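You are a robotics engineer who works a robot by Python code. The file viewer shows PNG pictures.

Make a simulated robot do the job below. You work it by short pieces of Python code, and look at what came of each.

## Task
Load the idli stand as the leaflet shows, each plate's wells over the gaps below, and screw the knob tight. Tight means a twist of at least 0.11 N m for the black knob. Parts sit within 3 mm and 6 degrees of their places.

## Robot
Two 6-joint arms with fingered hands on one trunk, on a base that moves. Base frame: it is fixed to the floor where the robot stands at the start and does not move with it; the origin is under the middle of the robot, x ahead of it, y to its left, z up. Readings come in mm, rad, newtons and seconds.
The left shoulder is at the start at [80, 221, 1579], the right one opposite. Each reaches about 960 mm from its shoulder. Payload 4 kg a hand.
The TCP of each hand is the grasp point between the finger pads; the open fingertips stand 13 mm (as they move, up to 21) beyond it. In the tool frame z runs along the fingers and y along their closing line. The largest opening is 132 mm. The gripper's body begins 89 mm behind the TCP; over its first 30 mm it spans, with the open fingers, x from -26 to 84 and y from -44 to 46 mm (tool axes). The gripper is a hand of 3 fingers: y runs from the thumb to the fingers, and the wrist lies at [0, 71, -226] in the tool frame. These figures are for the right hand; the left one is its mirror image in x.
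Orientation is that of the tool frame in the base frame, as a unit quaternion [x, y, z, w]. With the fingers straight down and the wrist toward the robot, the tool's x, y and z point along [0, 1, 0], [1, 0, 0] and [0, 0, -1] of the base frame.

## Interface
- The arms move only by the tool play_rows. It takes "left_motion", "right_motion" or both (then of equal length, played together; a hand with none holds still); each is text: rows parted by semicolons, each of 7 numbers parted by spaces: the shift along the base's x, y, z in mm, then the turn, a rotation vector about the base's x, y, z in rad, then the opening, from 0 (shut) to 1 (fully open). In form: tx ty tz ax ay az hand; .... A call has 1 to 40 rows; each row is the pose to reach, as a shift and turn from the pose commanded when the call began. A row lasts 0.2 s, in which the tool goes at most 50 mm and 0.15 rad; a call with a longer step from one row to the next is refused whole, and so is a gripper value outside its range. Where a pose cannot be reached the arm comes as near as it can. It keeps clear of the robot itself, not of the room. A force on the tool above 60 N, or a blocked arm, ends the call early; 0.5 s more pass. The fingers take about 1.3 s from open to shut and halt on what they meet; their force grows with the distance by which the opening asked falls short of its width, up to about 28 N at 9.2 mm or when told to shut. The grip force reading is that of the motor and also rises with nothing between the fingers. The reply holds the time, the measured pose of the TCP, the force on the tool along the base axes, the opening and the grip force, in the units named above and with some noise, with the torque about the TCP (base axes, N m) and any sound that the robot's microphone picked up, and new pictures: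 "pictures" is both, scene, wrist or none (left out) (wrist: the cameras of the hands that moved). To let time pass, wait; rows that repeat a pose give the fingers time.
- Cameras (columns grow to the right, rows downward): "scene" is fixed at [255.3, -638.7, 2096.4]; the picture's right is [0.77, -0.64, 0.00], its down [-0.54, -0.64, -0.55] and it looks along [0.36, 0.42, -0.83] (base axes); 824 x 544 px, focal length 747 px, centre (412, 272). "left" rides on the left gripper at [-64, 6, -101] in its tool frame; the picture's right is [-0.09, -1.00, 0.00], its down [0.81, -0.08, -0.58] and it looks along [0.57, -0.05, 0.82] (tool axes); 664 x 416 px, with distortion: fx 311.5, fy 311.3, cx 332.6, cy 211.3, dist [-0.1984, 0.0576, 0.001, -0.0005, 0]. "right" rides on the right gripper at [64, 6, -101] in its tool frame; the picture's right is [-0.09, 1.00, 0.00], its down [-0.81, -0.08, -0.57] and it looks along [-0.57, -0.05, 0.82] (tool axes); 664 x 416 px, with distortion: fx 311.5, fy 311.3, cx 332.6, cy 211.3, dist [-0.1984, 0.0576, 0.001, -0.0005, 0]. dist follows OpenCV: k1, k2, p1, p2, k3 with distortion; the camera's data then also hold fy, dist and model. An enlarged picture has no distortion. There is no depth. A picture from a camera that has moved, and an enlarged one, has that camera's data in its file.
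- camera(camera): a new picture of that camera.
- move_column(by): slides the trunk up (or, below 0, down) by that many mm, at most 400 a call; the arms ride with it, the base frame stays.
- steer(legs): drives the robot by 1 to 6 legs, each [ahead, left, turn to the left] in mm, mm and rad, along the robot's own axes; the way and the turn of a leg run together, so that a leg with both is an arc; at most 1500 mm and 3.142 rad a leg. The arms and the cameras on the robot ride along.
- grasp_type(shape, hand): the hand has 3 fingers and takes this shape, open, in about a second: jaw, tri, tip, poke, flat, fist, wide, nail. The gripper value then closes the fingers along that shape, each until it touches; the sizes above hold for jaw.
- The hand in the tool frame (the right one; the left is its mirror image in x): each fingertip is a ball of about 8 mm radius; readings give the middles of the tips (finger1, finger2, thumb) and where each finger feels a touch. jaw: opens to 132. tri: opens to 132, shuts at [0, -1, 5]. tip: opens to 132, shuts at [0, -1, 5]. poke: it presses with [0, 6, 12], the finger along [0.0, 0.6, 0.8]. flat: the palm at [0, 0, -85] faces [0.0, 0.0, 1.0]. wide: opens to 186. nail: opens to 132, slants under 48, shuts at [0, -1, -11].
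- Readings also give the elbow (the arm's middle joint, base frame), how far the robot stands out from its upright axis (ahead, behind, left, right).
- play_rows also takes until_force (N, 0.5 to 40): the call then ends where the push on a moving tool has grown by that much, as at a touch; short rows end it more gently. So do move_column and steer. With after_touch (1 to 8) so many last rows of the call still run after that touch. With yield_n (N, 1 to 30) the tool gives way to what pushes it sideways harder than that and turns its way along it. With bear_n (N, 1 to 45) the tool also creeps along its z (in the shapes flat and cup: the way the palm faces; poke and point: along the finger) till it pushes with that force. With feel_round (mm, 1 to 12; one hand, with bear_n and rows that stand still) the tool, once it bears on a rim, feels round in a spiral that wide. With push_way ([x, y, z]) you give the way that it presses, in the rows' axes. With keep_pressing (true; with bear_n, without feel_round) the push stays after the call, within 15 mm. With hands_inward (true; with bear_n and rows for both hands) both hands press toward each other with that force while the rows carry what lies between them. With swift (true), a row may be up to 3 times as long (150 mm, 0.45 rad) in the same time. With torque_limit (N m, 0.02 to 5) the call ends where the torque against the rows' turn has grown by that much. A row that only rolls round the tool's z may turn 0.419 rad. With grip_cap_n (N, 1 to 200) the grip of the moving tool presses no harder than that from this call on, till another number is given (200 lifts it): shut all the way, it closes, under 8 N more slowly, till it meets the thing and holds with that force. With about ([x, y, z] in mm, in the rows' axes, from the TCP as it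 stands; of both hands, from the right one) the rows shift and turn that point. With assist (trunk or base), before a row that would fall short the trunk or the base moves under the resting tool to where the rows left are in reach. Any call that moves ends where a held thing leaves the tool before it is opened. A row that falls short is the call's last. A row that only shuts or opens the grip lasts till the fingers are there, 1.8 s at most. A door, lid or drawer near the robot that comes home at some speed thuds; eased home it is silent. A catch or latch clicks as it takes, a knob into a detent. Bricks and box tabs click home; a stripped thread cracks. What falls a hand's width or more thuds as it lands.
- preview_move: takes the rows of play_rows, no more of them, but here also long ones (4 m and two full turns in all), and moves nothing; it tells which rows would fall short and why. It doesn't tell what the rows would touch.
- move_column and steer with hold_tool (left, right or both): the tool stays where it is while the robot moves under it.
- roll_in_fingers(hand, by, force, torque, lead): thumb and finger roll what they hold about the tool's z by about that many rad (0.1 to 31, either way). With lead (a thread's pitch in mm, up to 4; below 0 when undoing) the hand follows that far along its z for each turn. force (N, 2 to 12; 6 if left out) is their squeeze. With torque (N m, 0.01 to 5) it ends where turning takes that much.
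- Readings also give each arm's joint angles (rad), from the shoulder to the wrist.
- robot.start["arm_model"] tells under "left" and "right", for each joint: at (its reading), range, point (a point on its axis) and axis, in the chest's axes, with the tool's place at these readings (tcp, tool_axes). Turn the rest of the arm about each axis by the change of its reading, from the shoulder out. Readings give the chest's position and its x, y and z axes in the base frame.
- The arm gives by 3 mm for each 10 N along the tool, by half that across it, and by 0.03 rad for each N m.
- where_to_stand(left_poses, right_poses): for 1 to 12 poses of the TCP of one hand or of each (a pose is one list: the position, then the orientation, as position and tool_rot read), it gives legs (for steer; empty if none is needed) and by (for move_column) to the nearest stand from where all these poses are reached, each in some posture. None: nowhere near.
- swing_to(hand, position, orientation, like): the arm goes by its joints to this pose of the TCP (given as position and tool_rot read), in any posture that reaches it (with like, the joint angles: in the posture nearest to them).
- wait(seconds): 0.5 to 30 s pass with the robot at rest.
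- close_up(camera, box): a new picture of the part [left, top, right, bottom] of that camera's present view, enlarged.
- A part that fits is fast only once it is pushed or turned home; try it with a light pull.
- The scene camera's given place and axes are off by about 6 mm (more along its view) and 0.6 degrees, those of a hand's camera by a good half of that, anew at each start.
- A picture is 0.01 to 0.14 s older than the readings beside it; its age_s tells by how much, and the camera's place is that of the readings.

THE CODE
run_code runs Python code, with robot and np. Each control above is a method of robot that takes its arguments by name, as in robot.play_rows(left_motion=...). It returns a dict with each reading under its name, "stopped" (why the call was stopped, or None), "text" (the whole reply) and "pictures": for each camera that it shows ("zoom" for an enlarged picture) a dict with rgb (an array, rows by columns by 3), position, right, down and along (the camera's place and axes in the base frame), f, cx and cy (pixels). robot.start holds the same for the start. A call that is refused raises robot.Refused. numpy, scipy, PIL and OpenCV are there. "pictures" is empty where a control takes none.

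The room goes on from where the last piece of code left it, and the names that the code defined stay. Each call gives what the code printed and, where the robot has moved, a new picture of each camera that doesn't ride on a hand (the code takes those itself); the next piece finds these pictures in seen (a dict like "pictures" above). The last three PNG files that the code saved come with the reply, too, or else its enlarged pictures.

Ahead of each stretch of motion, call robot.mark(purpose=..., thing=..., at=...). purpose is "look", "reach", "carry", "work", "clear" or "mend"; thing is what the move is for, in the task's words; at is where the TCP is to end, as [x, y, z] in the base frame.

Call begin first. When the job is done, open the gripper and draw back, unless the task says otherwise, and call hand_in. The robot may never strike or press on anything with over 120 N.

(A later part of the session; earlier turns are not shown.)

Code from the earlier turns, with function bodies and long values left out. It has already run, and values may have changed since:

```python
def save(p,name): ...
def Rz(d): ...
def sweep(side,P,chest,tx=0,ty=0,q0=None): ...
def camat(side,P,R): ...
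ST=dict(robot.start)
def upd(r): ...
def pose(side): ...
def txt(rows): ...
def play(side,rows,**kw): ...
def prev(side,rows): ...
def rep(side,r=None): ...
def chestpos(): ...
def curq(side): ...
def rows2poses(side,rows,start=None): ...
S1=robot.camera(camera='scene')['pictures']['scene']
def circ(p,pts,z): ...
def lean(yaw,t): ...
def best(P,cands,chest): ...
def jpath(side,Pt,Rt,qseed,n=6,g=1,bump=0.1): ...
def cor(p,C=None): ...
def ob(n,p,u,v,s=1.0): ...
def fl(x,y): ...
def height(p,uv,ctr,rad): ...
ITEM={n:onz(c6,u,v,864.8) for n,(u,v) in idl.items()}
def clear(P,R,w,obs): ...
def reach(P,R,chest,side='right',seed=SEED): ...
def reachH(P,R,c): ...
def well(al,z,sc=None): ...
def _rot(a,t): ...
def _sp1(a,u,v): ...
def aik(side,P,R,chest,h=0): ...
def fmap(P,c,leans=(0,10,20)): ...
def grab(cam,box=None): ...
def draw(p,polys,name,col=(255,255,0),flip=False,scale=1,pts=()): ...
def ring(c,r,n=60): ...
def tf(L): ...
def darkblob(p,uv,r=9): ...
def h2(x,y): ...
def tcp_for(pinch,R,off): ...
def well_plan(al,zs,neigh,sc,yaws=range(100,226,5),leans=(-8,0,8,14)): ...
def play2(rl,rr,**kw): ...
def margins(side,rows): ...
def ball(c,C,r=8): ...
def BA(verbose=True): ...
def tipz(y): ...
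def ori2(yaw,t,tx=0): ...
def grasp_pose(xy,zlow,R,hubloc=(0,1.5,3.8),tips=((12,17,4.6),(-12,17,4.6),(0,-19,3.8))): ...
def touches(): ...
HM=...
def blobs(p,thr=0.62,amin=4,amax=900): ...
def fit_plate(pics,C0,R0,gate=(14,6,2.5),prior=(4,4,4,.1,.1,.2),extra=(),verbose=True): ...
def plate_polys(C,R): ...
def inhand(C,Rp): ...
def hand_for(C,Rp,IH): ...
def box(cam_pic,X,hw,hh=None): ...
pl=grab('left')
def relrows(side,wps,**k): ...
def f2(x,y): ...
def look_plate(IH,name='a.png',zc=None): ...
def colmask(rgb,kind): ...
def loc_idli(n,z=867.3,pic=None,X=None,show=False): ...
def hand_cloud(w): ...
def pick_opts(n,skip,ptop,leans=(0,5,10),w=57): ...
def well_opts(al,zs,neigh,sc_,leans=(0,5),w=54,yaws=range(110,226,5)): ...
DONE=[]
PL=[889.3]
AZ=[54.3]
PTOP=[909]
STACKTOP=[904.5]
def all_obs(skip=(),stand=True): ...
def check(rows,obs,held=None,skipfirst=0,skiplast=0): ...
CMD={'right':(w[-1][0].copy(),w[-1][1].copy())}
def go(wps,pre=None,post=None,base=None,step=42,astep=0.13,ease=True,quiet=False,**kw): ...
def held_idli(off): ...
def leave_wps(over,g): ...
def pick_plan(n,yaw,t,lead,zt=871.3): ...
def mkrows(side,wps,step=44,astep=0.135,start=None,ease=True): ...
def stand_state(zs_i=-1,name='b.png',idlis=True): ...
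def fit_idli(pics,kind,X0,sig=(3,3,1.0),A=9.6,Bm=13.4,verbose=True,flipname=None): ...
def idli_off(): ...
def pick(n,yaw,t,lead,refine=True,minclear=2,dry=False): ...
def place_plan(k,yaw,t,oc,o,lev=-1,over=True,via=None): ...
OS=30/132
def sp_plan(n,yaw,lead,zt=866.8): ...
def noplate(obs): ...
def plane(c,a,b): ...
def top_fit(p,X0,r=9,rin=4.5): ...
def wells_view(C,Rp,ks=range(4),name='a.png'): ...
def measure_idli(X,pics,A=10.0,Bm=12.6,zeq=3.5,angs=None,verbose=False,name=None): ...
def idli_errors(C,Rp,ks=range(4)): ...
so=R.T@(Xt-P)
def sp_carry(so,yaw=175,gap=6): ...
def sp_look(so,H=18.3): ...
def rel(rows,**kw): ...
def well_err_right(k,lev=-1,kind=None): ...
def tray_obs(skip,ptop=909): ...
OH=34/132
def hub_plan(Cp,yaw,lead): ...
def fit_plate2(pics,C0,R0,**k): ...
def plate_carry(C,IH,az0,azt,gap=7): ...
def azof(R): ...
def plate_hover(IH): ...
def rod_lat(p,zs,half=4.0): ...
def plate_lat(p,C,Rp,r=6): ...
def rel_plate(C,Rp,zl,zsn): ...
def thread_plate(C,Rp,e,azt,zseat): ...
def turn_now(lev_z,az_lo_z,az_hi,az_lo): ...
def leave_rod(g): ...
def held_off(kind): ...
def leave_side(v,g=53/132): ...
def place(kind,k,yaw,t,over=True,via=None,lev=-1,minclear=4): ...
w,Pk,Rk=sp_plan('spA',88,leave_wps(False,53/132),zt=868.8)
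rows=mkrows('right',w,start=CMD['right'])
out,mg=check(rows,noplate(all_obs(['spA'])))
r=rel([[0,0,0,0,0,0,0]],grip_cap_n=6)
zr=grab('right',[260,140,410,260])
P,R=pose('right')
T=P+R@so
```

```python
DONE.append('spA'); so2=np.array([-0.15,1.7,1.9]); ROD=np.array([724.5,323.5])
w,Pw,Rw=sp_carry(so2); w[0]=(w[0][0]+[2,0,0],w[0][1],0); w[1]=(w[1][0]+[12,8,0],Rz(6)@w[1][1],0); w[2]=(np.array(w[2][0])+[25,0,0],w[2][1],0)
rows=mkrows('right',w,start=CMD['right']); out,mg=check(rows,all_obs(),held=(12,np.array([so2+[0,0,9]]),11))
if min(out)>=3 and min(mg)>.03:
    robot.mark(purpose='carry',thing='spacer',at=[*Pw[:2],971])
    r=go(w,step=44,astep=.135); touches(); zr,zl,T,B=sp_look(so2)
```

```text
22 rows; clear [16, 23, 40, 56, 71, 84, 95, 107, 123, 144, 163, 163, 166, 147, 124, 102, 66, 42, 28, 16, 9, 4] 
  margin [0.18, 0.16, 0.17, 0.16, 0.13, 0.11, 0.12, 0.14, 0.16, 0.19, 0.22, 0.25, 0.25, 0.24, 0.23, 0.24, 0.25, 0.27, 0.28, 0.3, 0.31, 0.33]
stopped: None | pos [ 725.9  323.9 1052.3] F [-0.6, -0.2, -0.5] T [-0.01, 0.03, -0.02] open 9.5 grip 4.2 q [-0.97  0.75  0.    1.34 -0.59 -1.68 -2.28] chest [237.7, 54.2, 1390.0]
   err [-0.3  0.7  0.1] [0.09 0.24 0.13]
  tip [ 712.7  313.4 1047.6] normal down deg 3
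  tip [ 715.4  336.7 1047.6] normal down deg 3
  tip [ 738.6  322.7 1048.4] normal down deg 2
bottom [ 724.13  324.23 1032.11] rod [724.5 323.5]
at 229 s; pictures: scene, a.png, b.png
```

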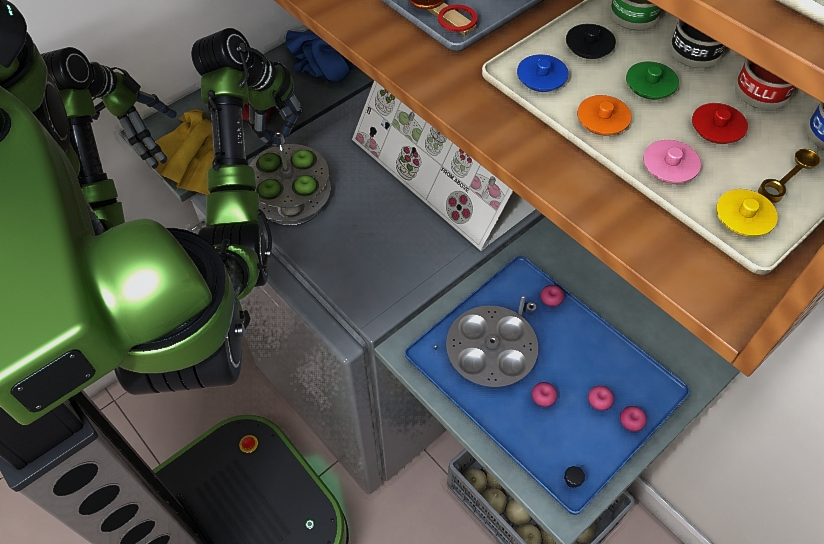

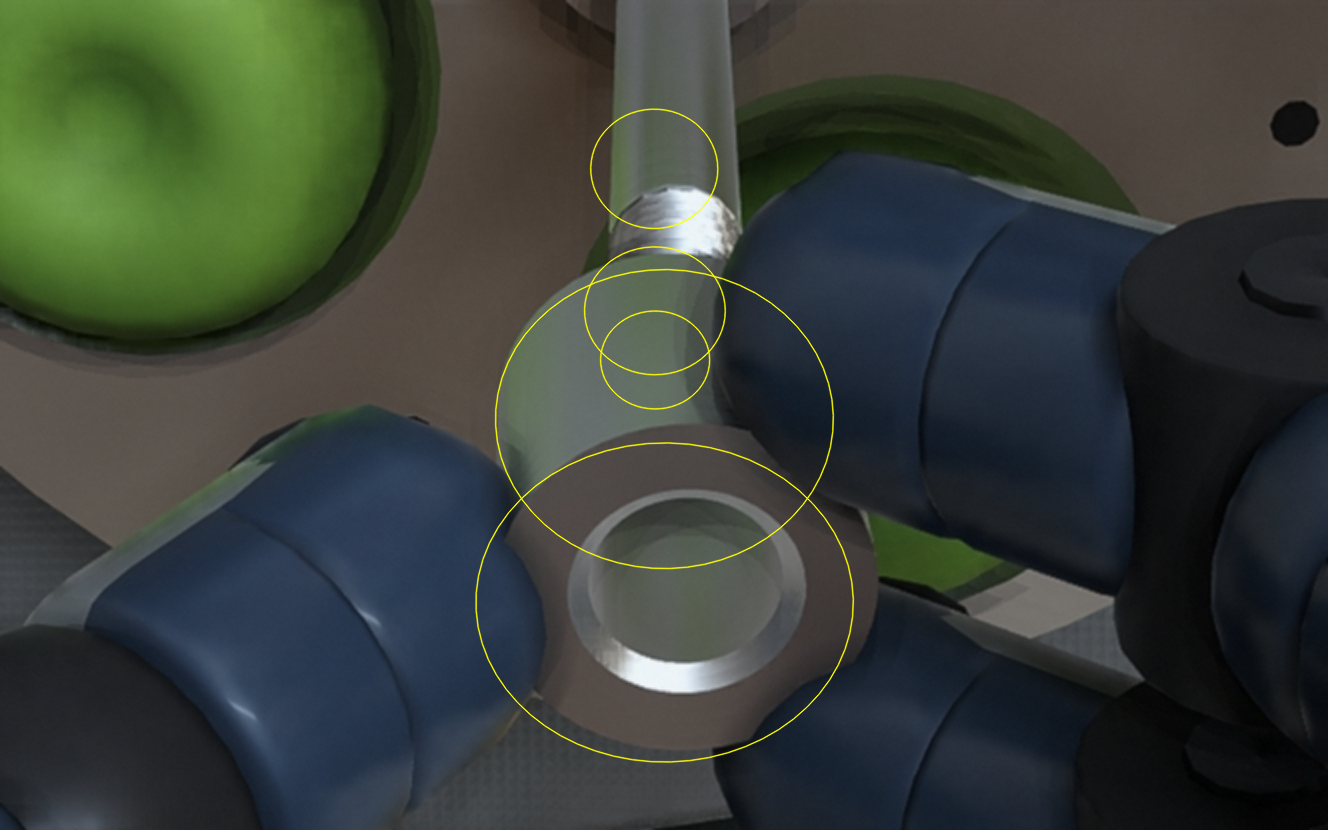

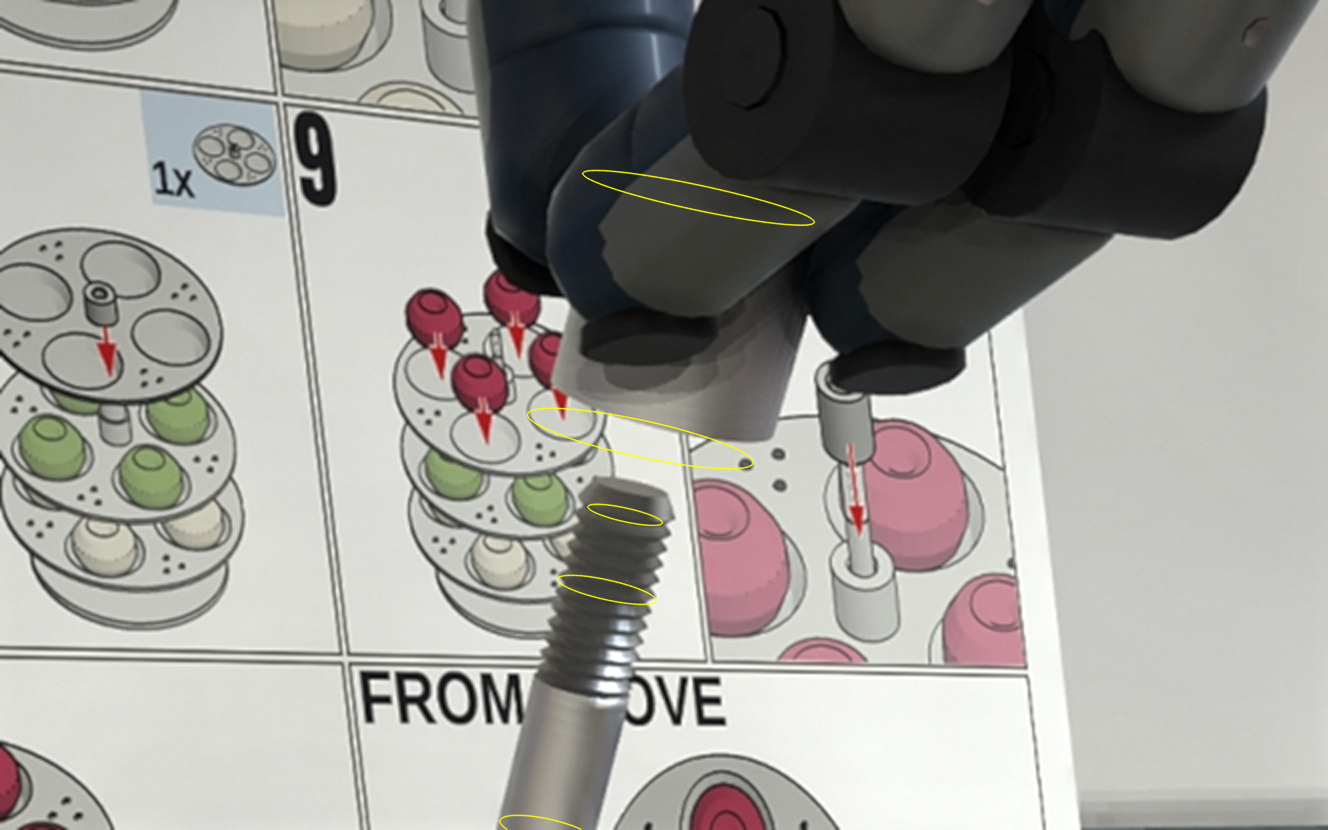

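```python
D=85
r=rel([[0.2,1.7,-z,0,0,0,0] for z in [1.5,3.5,6,9,12,16]+list(np.arange(21,D-6,5))+[D-5,D-2.5,D]],until_force=3); touches()
P,R=pose('right'); print('bottom',P[2]-so2[2]-17.3)
if P[2]<973:
    r=play('right',[[0,0,0,0,0,0,34/132]]); rep('right',r)
zl=grab('left',box(pl,[*ROD,965],80)); draw(zl,[ring([*ROD,950.4],9),ring([*ROD,968.4],9)],'a.png',flip=True)
zs2=grab('scene',box(S1,[797.8,-220,866],62,42)); C2,Rp2=fit_plate2([zs2],np.array([797.8,-220,866.5]),Rz(2.2),prior=(3,3,.7,.02,.02,.2)); draw(zs2,plate_polys(C2,Rp2),'b.png')
```

```text
stopped: None | pos [725.4 325.2 968.2] F [0.5, -0.3, 3.3] T [0.02, 0.01, -0.01] open 8.7 grip 6.5 q [-0.97  0.68  0.    1.22 -0.59 -1.52 -2.17] chest [237.5, 54.0, 1390.1]
  tip [712.2 314.7 963.5] normal down deg -1
  tip [714.9 338.  963.5] normal down deg 2
  tip [738.8 323.8 964.8] normal down deg 2
bottom 949.0000000000001
stopped: None | pos [726.2 325.3 967. ] F [-0.9, -0.1, -0.2] T [0.0, -0.04, 0.0] open 34.1 grip 0.1 q [-0.97  0.68  0.    1.21 -0.59 -1.51 -2.17] chest [237.7, 54.1, 1390.0]
holes [0, 1, 2, 3, 4, 5, 6, 7, 8, 9, 10, 11] rms 0.03 C [ 798.16 -219.14  866.65] tilt [-0.03 -0.11] az 1.14
at 235 s; pictures: scene, a.png, b.png
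```

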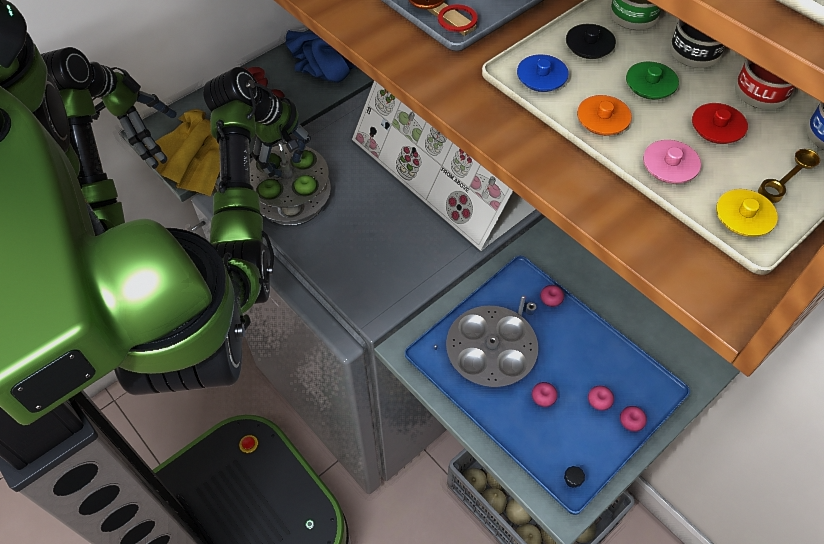

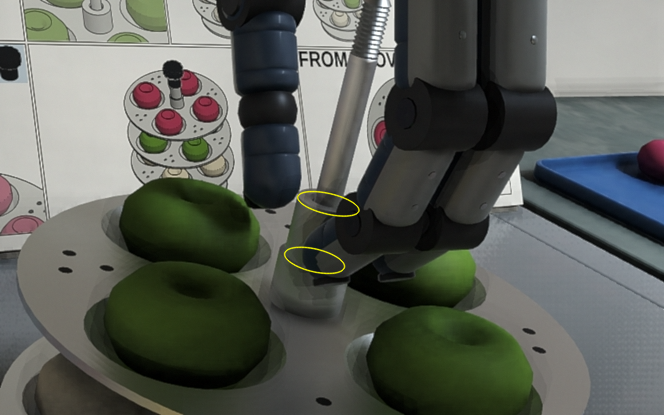

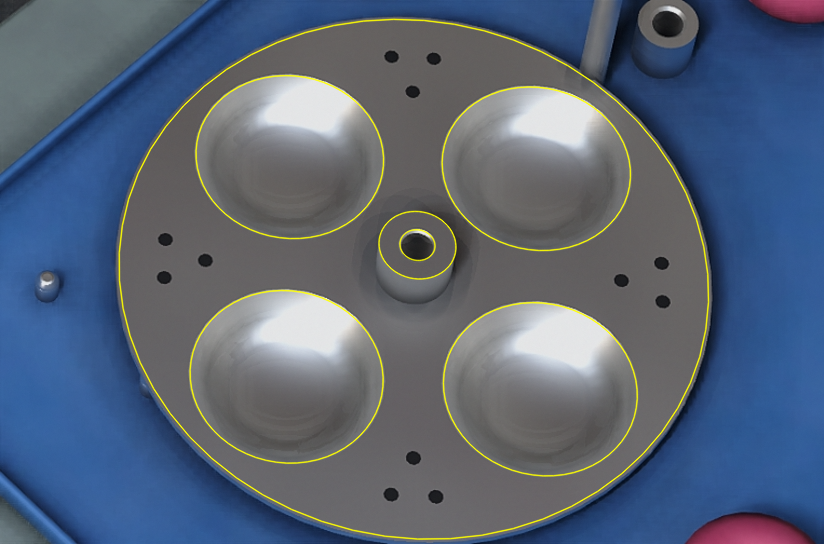

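```python
STACKTOP[0]=968.5
P0,R0=CMD['right']; lead=[(P0+[0,0,12],R0,34/132),(P0+R0[:,0]*8+[0,0,28],R0,36/132),(P0+R0[:,0]*45+[0,0,48],R0,38/132)]
w,Pk,Rk=hub_plan(C2,114,lead); w[-4]=(w[-4][0],lean(128,0),OH); rows=mkrows('right',w,start=CMD['right']); out,mg=check(rows,noplate(all_obs()))
if min(out)>=1 and min(mg)>.03:
    robot.mark(purpose='reach',thing='plate',at=list(Pk))
    r=go(w[:-1],step=44,astep=.135); print(r['right_fingertips'])
    zr=grab('right',[130,0,530,260]); C2r,Rp2r=fit_plate2([zr],C2,Rp2,prior=(3,3,2,.01,.01,.1)); draw(zr,plate_polys(C2r,Rp2r),'a.png')
    t,a2,a1=turn_now(935.2,889.0,11.5,57.2)
```

```text
20 rows; clear [7, 11, 13, 29, 53, 65, 90, 123, 147, 146, 143, 119, 93, 66, 52, 40, 25, 14, 8, 4] 
  margin [0.47, 0.42, 0.36, 0.31, 0.29, 0.28, 0.28, 0.29, 0.28, 0.26, 0.26, 0.26, 0.28, 0.3, 0.3, 0.31, 0.34, 0.37, 0.39, 0.41]
stopped: None | pos [ 798.  -220.7  905.1] F [0.0, 0.3, 0.1] T [0.01, -0.03, 0.03] open 34.9 grip 0.1 q [-0.03  0.23  0.    1.74 -0.64 -1.64 -2.12] chest [237.9, 52.8, 1389.2]
   err [-1.   0.3  0. ] [-0.05  0.22 -0.1 ]
[[11.9, 25.0, 5.2], [-12.6, 25.3, 5.3], [0.0, -26.7, 4.6]]
holes [0, 1, 2, 3, 4, 5, 6, 7, 8, 10] rms 0.17 C [ 798.81 -218.64  866.87] tilt [ 0.07 -0.05] az 1.16
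holes [0, 1, 2, 3, 4, 5, 7, 8, 11] rms 0.05 C [723.66 325.56 935.2 ] tilt [-0.1  -0.33] az 11.76
holes [0, 1, 2, 3, 4, 5] rms 0.03 C [723.77 326.07 889.13] tilt [-0.03 -0.29] az 57.1
turn 44.65
at 240 s; pictures: scene, a.png
```

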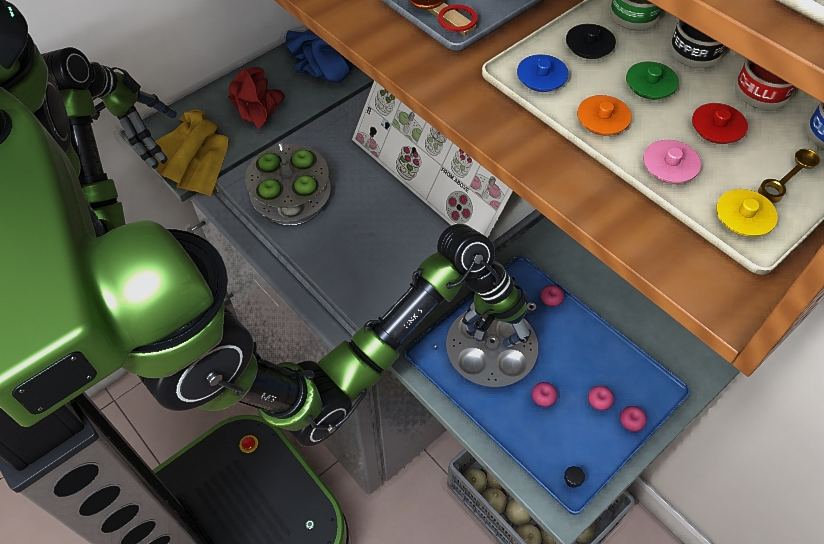

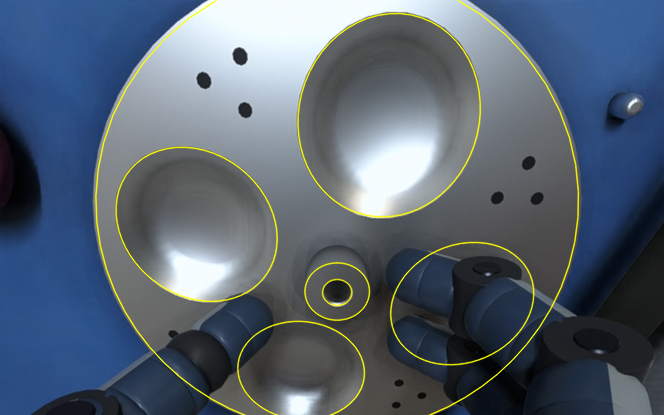

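```python
def stand_xy(z,az):
    zs=grab('scene',box(S1,[*ROD,z+10],66,44)); C,Rp=fit_plate2([zs],np.r_[ROD,z],Rz(az),prior=(4,4,.2,.01,.01,.2),gate=(12,5,3)); return C,Rp
Cs,_=stand_xy(935.1,11.6); ROD=Cs[:2].copy()
Pk2=Pk+[0.6,0.2,0.4]
r=go([(Pk2+[0,0,10],Rk,OH),(Pk2,Rk,OH)],post=0,step=12,ease=False,grip_cap_n=14); touches()
zr=grab('right',[130,0,530,260]); C,Rp=fit_plate2([zr],C2r,Rp2r,prior=(3,3,2,.05,.05,.1)); 
c=cor(zr); IH=inhand(C,Rp); print(IH[0]); PTOP[0]=0
P,R=pose('right'); nd=[np.degrees(np.arcsin(-(R@(np.array(c_)-t_))[2]/np.linalg.norm(np.array(c_)-t_))) for t_,c_ in zip(ST['right_fingertips'],ST['right_touch'])]
w=plate_carry(C,IH,azof(Rp),58.5); rows=mkrows('right',w,start=CMD['right'],step=40); mg=margins('right',rows); print(len(rows),mg)
if min(mg)>.03 and max(np.abs(nd))<15 and r['right_grip_force']>6:
    robot.mark(purpose='carry',thing='plate',at=[*ROD,999])
    r=go(w,step=40); touches(); C,Rp,zl=plate_hover(IH)
    zsn=grab('scene',box(S1,[*ROD,1010],80,54)); draw(zsn,[np.array([[*ROD,950],[*ROD,1026.8]])],'c.png',pts=C+HM@Rp.T)
```

```text
holes [0, 1, 3, 4, 5, 6, 7, 8, 9, 10, 11] rms 0.03 C [724.26 323.76 935.1 ] tilt [-0.05 -0.18] az 11.71
stopped: None | pos [ 799.8 -218.7  881.6] F [0.6, 0.2, -0.6] T [0.0, -0.01, -0.02] open 14.0 grip 9.9 q [-0.03  0.22  0.    1.69 -0.64 -1.6  -2.08] chest [238.1, 52.7, 1389.2]
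   err [ 0.2  2.1 -1.9] [-0.05  0.22 -0.1 ]
  tip [ 783.4 -210.6  875.7] normal down deg -10
  tip [ 804.9 -200.5  876.7] normal down deg -5
  tip [ 806.  -231.9  877.6] normal down deg 0
holes [0, 3, 4, 5, 6, 7, 8] rms 0.14 C [ 798.36 -217.71  867.16] tilt [ 0.83 -0.05] az 1.03
[ 0.857  1.48  14.449]
21 [0.38, 0.34, 0.27, 0.23, 0.2, 0.17, 0.16, 0.15, 0.15, 0.16, 0.17, 0.19, 0.19, 0.2, 0.21, 0.23, 0.25, 0.26, 0.27, 0.29, 0.3]
stopped: None | pos [ 726.   324.6 1061.9] F [-0.6, 0.1, -1.8] T [-0.05, 0.0, -0.02] open 12.5 grip 14.0 q [-0.98  0.77  0.    1.34 -0.63 -1.71 -2.22] chest [238.0, 55.5, 1390.1]
   err [0.3 0.3 0.1] [-0.01 -0.11 -0.14]
  tip [ 711.8  314.9 1057.4] normal down deg -10
  tip [ 715.4  338.1 1057.7] normal down deg 13
  tip [ 739.9  322.4 1058.8] normal down deg 8
holes [0, 3, 4, 5, 6, 7, 8] rms 0.05 C [ 722.11  325.21 1046.11] tilt [-2.01  0.71] az 58.77
boss [ 722.59  325.04 1032.62] rod [724.261 323.757]
at 247 s; pictures: scene, a.png, b.png, c.png
```

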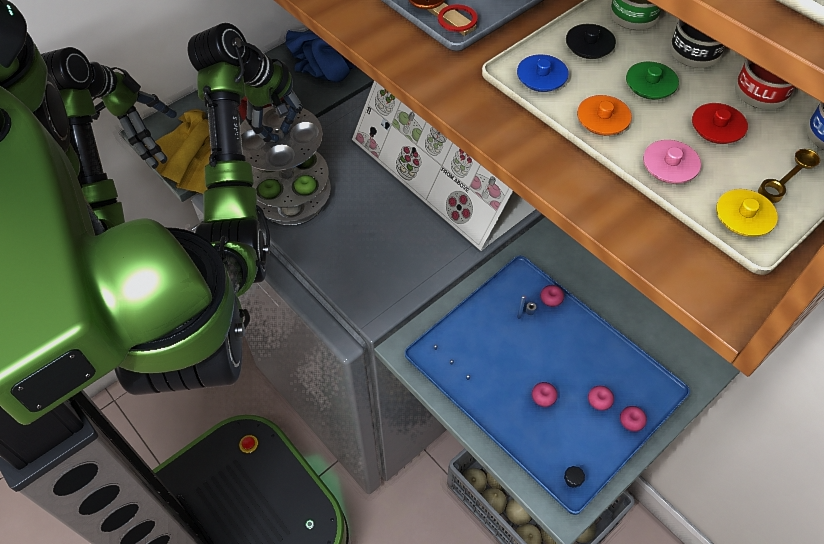

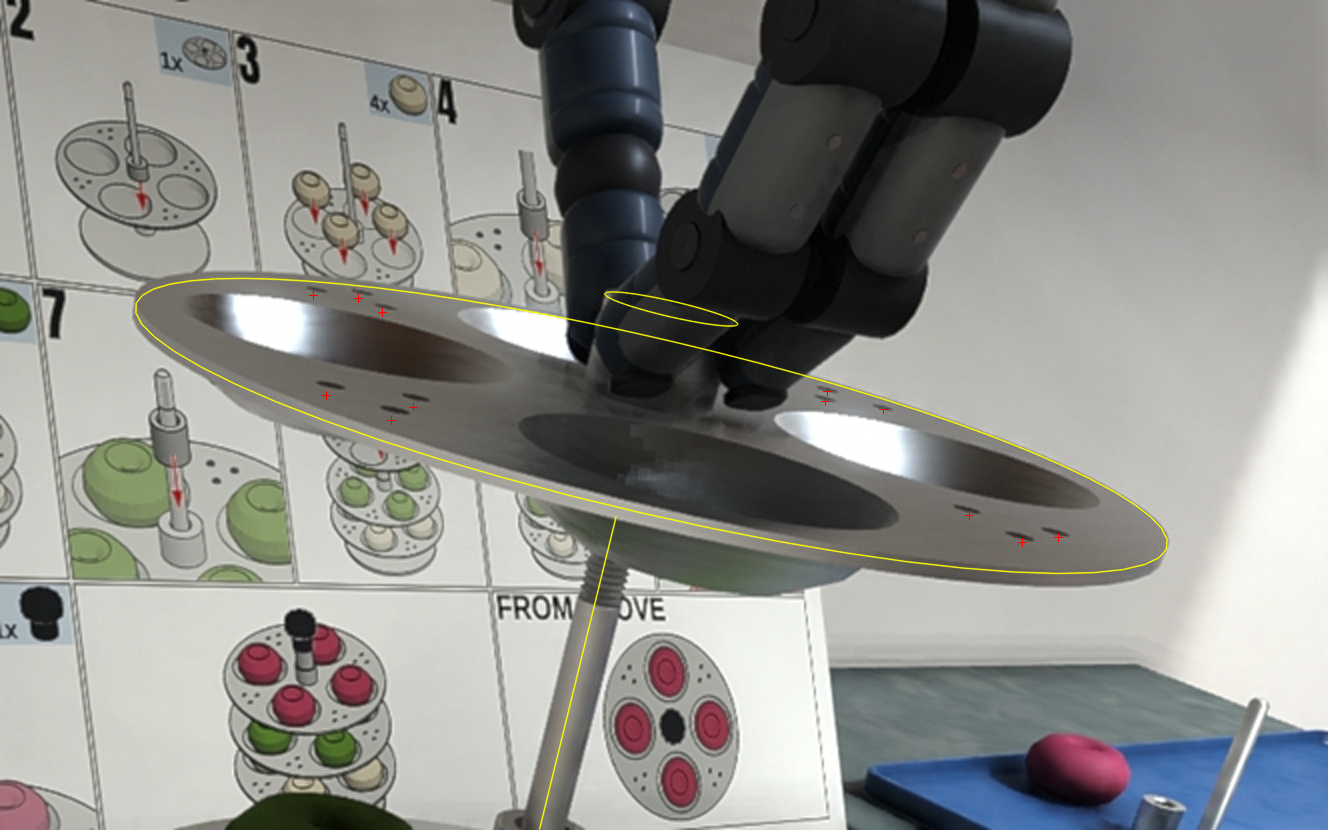

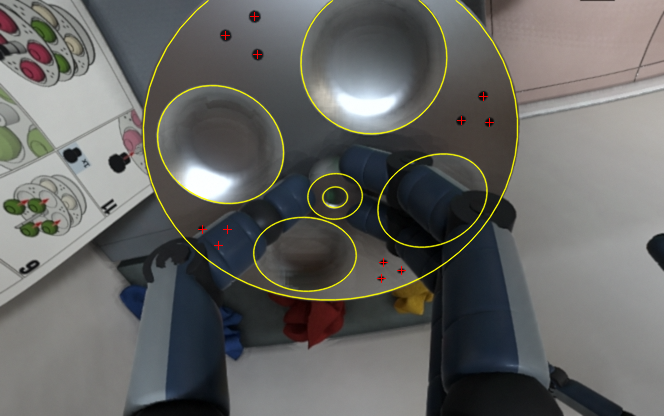

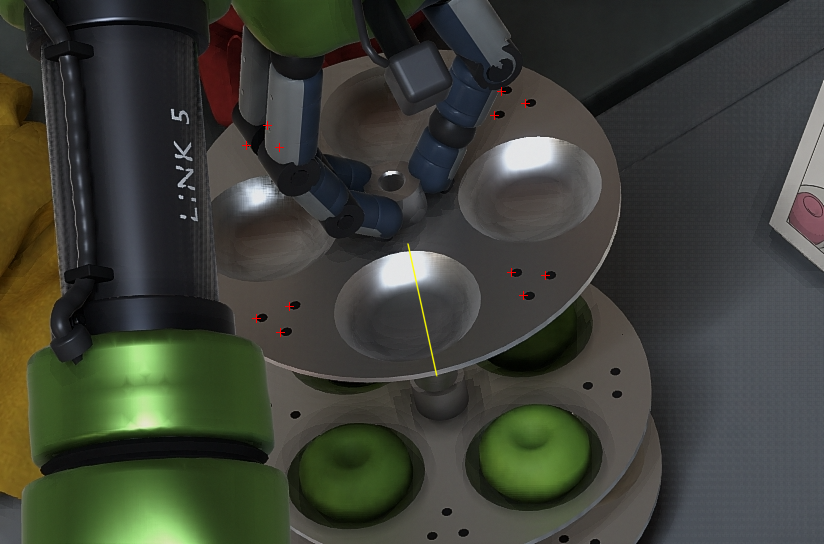

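```python
Cs_=[]
for i in range(6):
    zr=grab('right',[130,0,530,260]); Ci,Ri=fit_plate([zr],C,Rp,gate=(25,6,2),verbose=False); Cs_.append(Ci)
Cm=np.mean(Cs_,0); print('right mean',Cm.round(2),np.std(Cs_,0).round(2))
a,sr=rod_lat(zl,np.arange(985,1008,1.)); a2,(v,dl,dz)=plate_lat(zl,Cm,Rp); print('left',a,sr,dl,dz,v)
b1=((Cm-13.5*Rp[:,2])[:2]-ROD)@a+dl-sr
Cq,Rq=fit_plate2([zsn],Cm,Rp,prior=(3,3,.3,.005,.005,.05),gate=(10,5,3))
Cz,_=stand_xy(935.1,11.6)
d=Cq-cor(zsn)['position']; a3=np.array([d[1],-d[0]]); a3/=np.linalg.norm(a3)
b2=((Cq-13.5*Rp[:,2])[:2]-Cz[:2])@a3
e=np.linalg.solve([a,a3],[b1,b2]); print('boss-rod left+scene',e.round(2),'scene only',((Cq-13.5*Rp[:,2])[:2]-Cz[:2]).round(2),'right',((Cm-13.5*Rp[:,2])[:2]-ROD).round(2))
save(zl,'a.png')
```

```text
right mean [ 722.11  325.21 1046.11] [0. 0. 0.]
left [-0.689 -0.725] 0.6499999999999702 0.14999999999999813 1.25 1.3170998278635015
holes [3, 4, 5, 6, 7, 8, 9, 10, 11] rms 0.04 C [ 723.99  324.2  1046.06] tilt [-2.12  0.41] az 58.65
holes [3, 6, 7, 8, 9, 10, 11] rms 0.03 C [724.24 323.72 935.12] tilt [-0.05 -0.15] az 11.7
boss-rod left+scene [0.18 0.22] scene only [0.22 0.31] right [-1.67  1.29]
at 247 s; pictures: a.png
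```

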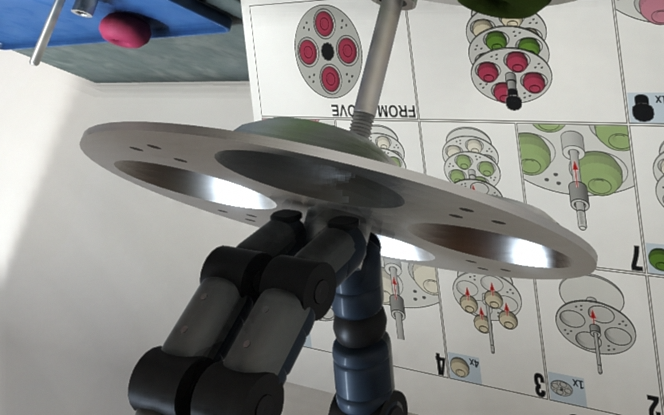

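```python
r=thread_plate(C,Rp,np.array([0.15,0.2]),57.0,981.2); touches()
t,a3_,a2=turn_now(981.2,935.1,57.0,11.7)
P,R=pose('right'); zr=grab('right',[130,0,530,260]); C,Rp=fit_plate2([zr],np.r_[ROD,981.2],Rz(57))
zs=grab('scene',box(S1,[*ROD,990],66,44)); fit_plate2([zs],np.r_[ROD,981.2],Rz(57),prior=(4,4,.5,.01,.01,.2),gate=(12,5,3)); save(zs,'a.png')
```

```text
stopped: None | pos [725.4 323.8 995.4] F [-0.1, -0.1, 1.3] T [-0.01, -0.01, -0.02] open 13.2 grip 14.7 q [-0.96  0.72  0.    1.24 -0.6  -1.62 -2.12] chest [238.0, 55.4, 1390.2]
  tip [710.8 314.5 991.3] normal down deg -3
  tip [715.  337.6 991.8] normal down deg -5
  tip [740.  321.4 990.8] normal down deg -1
holes [0, 1, 2, 3, 4, 5, 7, 9, 10, 11] rms 0.06 C [724.83 322.79 982.35] tilt [ 0.55 -0.65] az 56.75
holes [0, 1, 2, 3, 4, 5, 7, 8] rms 0.05 C [724.26 322.49 936.31] tilt [ 0.02 -0.32] az 11.7
turn 45.05
holes [0, 3, 4, 5, 6, 7, 8] rms 0.05 C [724.68 324.75 982.28] tilt [ 0.75 -0.06] az 56.72
holes [3, 4, 5, 6, 7, 8, 9, 10] rms 0.04 C [724.82 324.05 981.16] tilt [ 0.54 -0.53] az 56.75
at 251 s; pictures: scene, a.png
```

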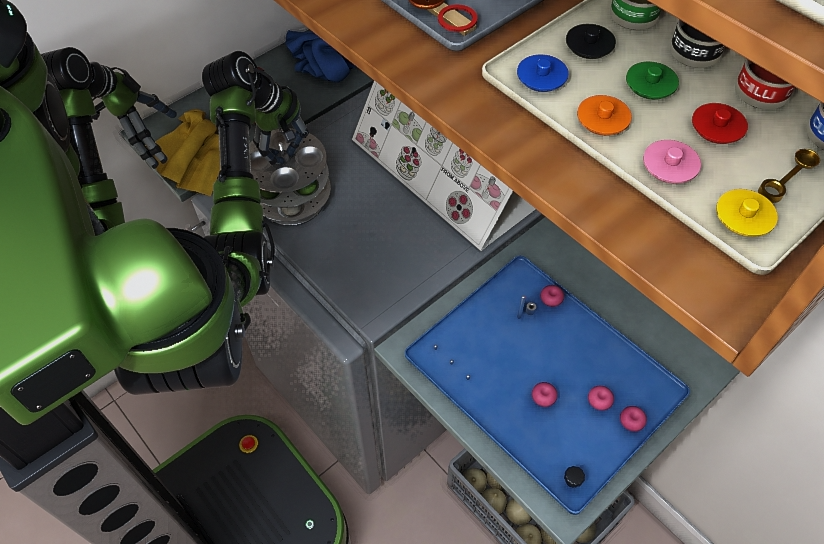

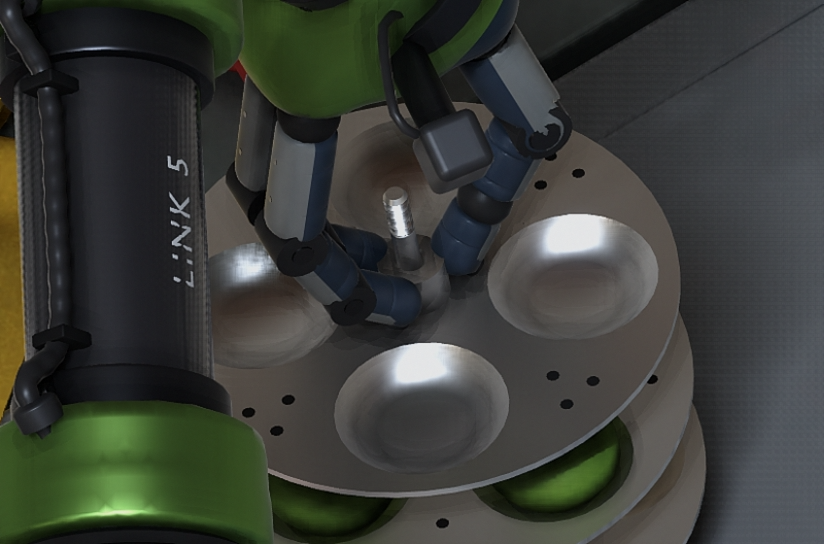

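```python
r=rel([[0,0,1.0,0,0,0,36/132],[0,0,1.0,0,0,0,36/132]])
t,a3_,a2=turn_now(981.2,935.1,56.8,11.7)
PL.append(981.2); AZ.append(a3_); AZ[1]=a2; STACKTOP[0]=996.5
for i,n in enumerate(['p4','p2','p3','p1']): pick_opts(n,DONE+['p4','p2','p3','p1'][:i],0,leans=(0,))
a=a3_
for al,ne in((a,[]),(a+90,[a]),(a+270,[a]),(a+180,[a+90,a+270])): well_opts(al,981.2,ne,ROD,leans=(0,))
save(grab('left',box(pl,[*ROD,950],120)),'a.png')
```

```text
stopped: None | pos [727.  323.4 995.1] F [-0.3, 0.4, 1.2] T [-0.03, -0.05, 0.03] open 33.2 grip 0.1 q [-0.96  0.71  0.    1.24 -0.6  -1.61 -2.12] chest [237.8, 55.3, 1390.1]
holes [0, 1, 2, 3, 4, 5, 10, 11] rms 0.03 C [724.7  322.66 982.36] tilt [ 0.68 -0.66] az 57.27
holes [0, 1, 2, 3, 4, 5, 7, 8] rms 0.05 C [724.15 322.43 936.32] tilt [ 0.07 -0.39] az 11.87
turn 45.4
p4 lean 0 70:60 80:52 90:45 100:38 110:32 120:27 130:25 140:25 170:37
p2 lean 0 50:20 60:13 70:6 80:0 90:-4 100:-5 110:-5 120:-1 130:4 140:10 170:31
p3 lean 0 60:112 70:109 80:105 90:102 100:102 110:104 120:103 130:96 140:91 160:84 170:84
p1 lean 0 90:31 100:24 110:18 120:11 130:5 140:-2 150:-6 160:-5
57.27105820029895 [] lean 0 135:37 140:37 145:34 150:31 155:28 160:25 165:22 170:19 175:16 180:13 185:9 190:6 195:3 200:-0 205:-3 210:-6 215:-8 220:-10
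147.27105820029897 [57.27105820029895] lean 0 145:-11 150:-10 155:-8 160:-4 165:-1 170:2 175:5 180:5 185:4 190:4 195:4 200:4 205:6 210:7 215:10 220:12
327.27105820029897 [57.27105820029895] lean 0 135:-10 140:-8 145:-4 150:-4 155:-8 160:-10 165:-10 170:-7 175:-5 180:-3 185:-0 190:3 195:6 200:10 205:13 210:16 215:19
237.27105820029897 [147.27105820029897, 327.27105820029897] lean 0 150:13 155:16 160:14 165:12 170:9 175:7 180:5 185:4 190:4 195:4 200:4 205:6 210:5 215:1
at 252 s; pictures: scene, a.png
```

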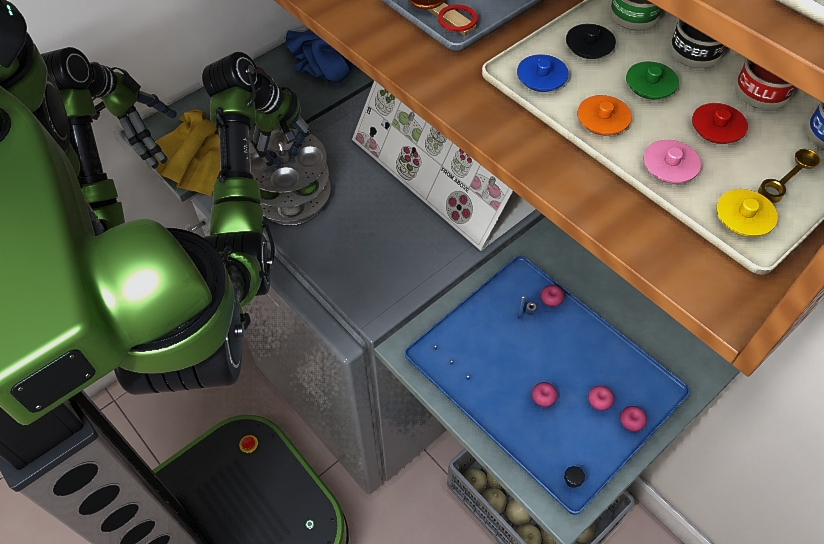

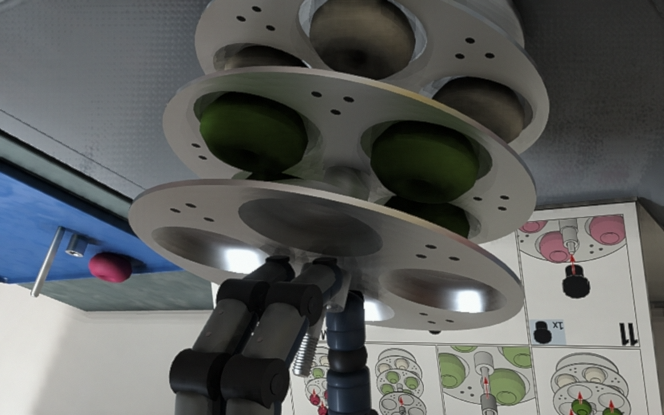

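```python
P0,R0=CMD['right']; lead=[(P0+[0,0,14],R0,36/132),(P0+R0[:,0]*10+[0,0,32],R0,38/132),(P0+R0[:,0]*50+[6,0,48],R0,44/132)]
for n in('p4','p2','p3','p1'): ITEM[n][:2]+=[1.3,0.3]
ok=pick('p4',128,0,lead,refine=False)
if ok:
    C,Rp=stand_xy(981.2,57.2); AZ[2]=azof(Rp)
    if np.linalg.norm(C[:2]-ROD)<2 and abs(AZ[2]-57.2)<1: ok=place('p',0,156,0,over=True)
```

```text
scene shift [-1.3 -0.3  0. ] (np.float64(43.2), np.float64(46.4))
23 rows; clear [6, 11, 12, 31, 65, 88, 108, 136, 137, 134, 132, 124, 89, 64, 59, 65, 70, 55, 40, 25, 13, 8, 6] 
  margin [0.36, 0.32, 0.26, 0.22, 0.21, 0.22, 0.24, 0.26, 0.27, 0.27, 0.26, 0.27, 0.29, 0.32, 0.35, 0.39, 0.44, 0.41, 0.41, 0.43, 0.44, 0.45, 0.46]
stopped: None | pos [ 800.3 -354.1  876.7] F [-0.6, -0.9, -0.2] T [0.03, 0.01, 0.01] open 38.0 grip 3.9 q [ 0.29  0.23  0.    1.66 -0.39 -1.31 -2.54] chest [238.0, 52.4, 1390.6]
   err [-0.7  0.4  0.7] [-0.04  0.11  0.17]
  tip [ 774.6 -341.3  872.1] normal down deg 4
  tip [ 793.1 -324.7  872.3] normal down deg 11
  tip [ 817.8 -376.6  872.8] normal down deg 5
holes [0, 1, 2, 3, 4, 5, 6, 7, 8, 9, 10, 11] rms 0.05 C [724.5  324.18 981.14] tilt [-0.05 -0.15] az 57.28
idli [ 801.7 -353.8  867.2] d [ 0.2 -1.3  0.   0.2] inliers 0.93
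tips [-1.9  0.5  4.3] camera [-1.3 -0.7  9.5]
24 rows; clear [32, 41, 58, 87, 74, 64, 65, 72, 98, 134, 140, 143, 148, 134, 111, 86, 49, 24, 20, 20, 23, 20, 17, 17] 
  margin [0.45, 0.43, 0.41, 0.44, 0.39, 0.35, 0.33, 0.31, 0.3, 0.29, 0.3, 0.3, 0.27, 0.24, 0.21, 0.19, 0.18, 0.21, 0.25, 0.31, 0.35, 0.32, 0.29, 0.27]
stopped: None | pos [ 750.2  367.5 1004.5] F [0.9, -0.3, -0.4] T [0.0, -0.01, 0.01] open 38.1 grip 3.9 q [-0.99  0.96  0.    0.78 -0.69 -1.61 -1.81] chest [238.2, 54.6, 1391.3]
   err [-0.5  1.7 -0.6] [-0.06  0.1  -0.08]
  tip [721.5 366.8 999.9] normal down deg 3
  tip [ 730.1  390.2 1000.1] normal down deg 13
  tip [ 776.1  355.7 1000.6] normal down deg 5
holes [9, 10, 11] rms 0.02 C [724.35 324.29 981.25] tilt [-0.12 -0.07] az 57.28
edge fit [ 0.23  1.64  0.14  0.12 -0.2 ] 0.63
idli [751.4 369.8 995. ] d [0.1 1.4 0.  0.2] inliers 0.74
idli-well [-0.38  2.81] by colour [-0.54  2.6 ] down 7.2
stopped: None | pos [751.4 363.8 998.3] F [-1.1, 0.5, 0.0] T [-0.02, 0.03, -0.03] open 52.8 grip 0.0 q [-0.99  0.95  0.    0.8  -0.69 -1.6  -1.81] chest [238.1, 54.6, 1391.3]
holes [9, 10] rms 0.01 C [723.88 324.   980.8 ] tilt [ 0.13 -0.07] az 57.27
placed off [-0.28  1.1  -0.07 -0.09  0.28] 0.55
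at 267 s; pictures: scene, a.png
```

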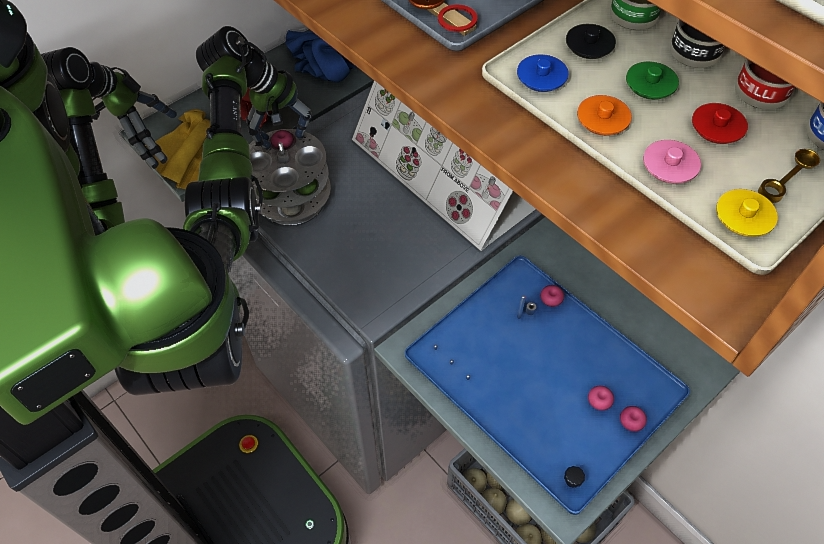

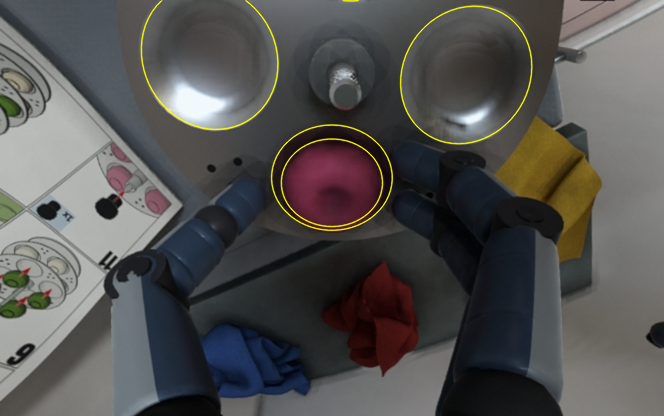

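```python
def leave_top(g=53/132):
    P0,R0=CMD['right']; return [(P0+[0,0,24],R0,g),(np.r_[P0[0]+3,P0[1]-8,1050],R0,g),(np.r_[max(P0[0]+20,745),ROD[1]-50,1056],R0,g)]
def check_top(ks):
    zl=grab('left',box(pl,[*ROD,981],100)); zs=grab('scene',box(S1,[*ROD,991],66,44))
    C,Rp=fit_plate2([zl,zs],np.r_[ROD,981.2],Rz(AZ[2]),prior=(3,3,2,.03,.03,.1),gate=(12,5,3),tol=.6); E=idli_errors(C,Rp,ks)
    draw(zs,plate_polys(C,Rp)[3:],'b.png'); AZ[2]=azof(Rp)
    return np.linalg.norm(C[:2]-ROD)<2.5 and abs(AZ[2]-57.2)<1
ok=pick('p2',140,0,leave_top(),refine=False)
if ok and check_top([0]): ok=place('p',1,212,0,over=True)
```

```text
scene shift [-1.3 -0.3  0. ] (np.float64(42.9), np.float64(47.3))
26 rows; clear [6, 14, 21, 15, 20, 48, 84, 108, 133, 140, 132, 125, 123, 95, 65, 52, 53, 66, 73, 70, 55, 40, 25, 14, 9, 7] 
  margin [0.33, 0.34, 0.28, 0.24, 0.21, 0.2, 0.2, 0.22, 0.23, 0.26, 0.28, 0.29, 0.32, 0.34, 0.38, 0.35, 0.33, 0.32, 0.28, 0.22, 0.18, 0.17, 0.17, 0.18, 0.18, 0.19]
stopped: None | pos [ 871.8 -425.2  874.9] F [0.6, -0.5, 1.3] T [0.02, 0.02, 0.03] open 38.2 grip 2.7 q [ 0.4   0.46  0.    1.31 -0.21 -1.11 -2.82] chest [238.9, 52.3, 1390.0]
   err [-0.8 -0.4 -1.1] [0.06 0.15 0.05]
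  tip [ 843.4 -416.3  870. ] normal down deg -2
  tip [ 858.2 -398.1  870.4] normal down deg 10
  tip [ 892.7 -443.1  871. ] normal down deg 9
holes [0, 1, 2, 3, 4, 5, 6, 7, 8, 0, 1, 2, 3, 4, 5, 6, 7, 8, 9, 10, 11] rms 0.34 C [724.61 324.55 981.  ] tilt [0.52 0.82] az 57.31
0 offset [0.51 0.79 0.05] |xy| 0.94 shape [ 0.09 -0.83] inl 0.68
idli [ 871.2 -425.   867.2] d [ 0.  -1.1  0.   0.1] inliers 0.9
tips [-0.6  1.3  4.5] camera [0.2 0.6 7.7]
26 rows; clear [12, 19, 38, 72, 96, 68, 48, 46, 53, 73, 107, 126, 132, 142, 155, 130, 108, 94, 65, 31, 21, 23, 25, 21, 16, 12] 
  margin [0.18, 0.17, 0.17, 0.21, 0.27, 0.31, 0.32, 0.33, 0.34, 0.36, 0.34, 0.32, 0.31, 0.31, 0.31, 0.29, 0.24, 0.19, 0.14, 0.13, 0.18, 0.22, 0.24, 0.25, 0.26, 0.27]
stopped: None | pos [ 681.5  352.  1005.3] F [0.0, 0.5, 0.0] T [0.01, 0.0, 0.02] open 38.7 grip 4.1 q [-1.01  0.62  0.    1.43 -0.29 -1.41 -2.74] chest [237.0, 55.0, 1389.9]
   err [-0.2  0.2 -0.2] [-0.16 -0.04 -0.31]
  tip [ 665.4  328.  1000.6] normal down deg -3
  tip [ 651.6  348.3 1000.2] normal down deg 11
  tip [ 704.7  366.4 1001.9] normal down deg 1
holes [3, 4, 5, 9, 10, 11] rms 0.04 C [723.26 325.53 982.21] tilt [0.56 0.7 ] az 57.27
edge fit [-1.41  2.52  0.03  0.02 -0.66] 0.7
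idli [679.8 353.9 997.6] d [-1.3  2.4  0.  -0.2] inliers 0.93
idli-well [-0.67  0.93] by colour [-0.55  0.79] down 6.7
stopped: None | pos [682.1 351.6 999.6] F [-0.2, -0.3, 0.6] T [0.02, -0.01, 0.02] open 52.1 grip 0.1 q [-1.01  0.61  0.    1.43 -0.29 -1.4  -2.74] chest [236.9, 54.9, 1389.9]
holes [2, 3, 4, 5, 9, 10, 11] rms 0.09 C [723.65 324.46 981.26] tilt [-0.51  1.44] az 57.68
placed off [ 0.13 -0.65  0.19  0.41 -0.39] 0.48
at 282 s; pictures: scene, b.png, a.png
```

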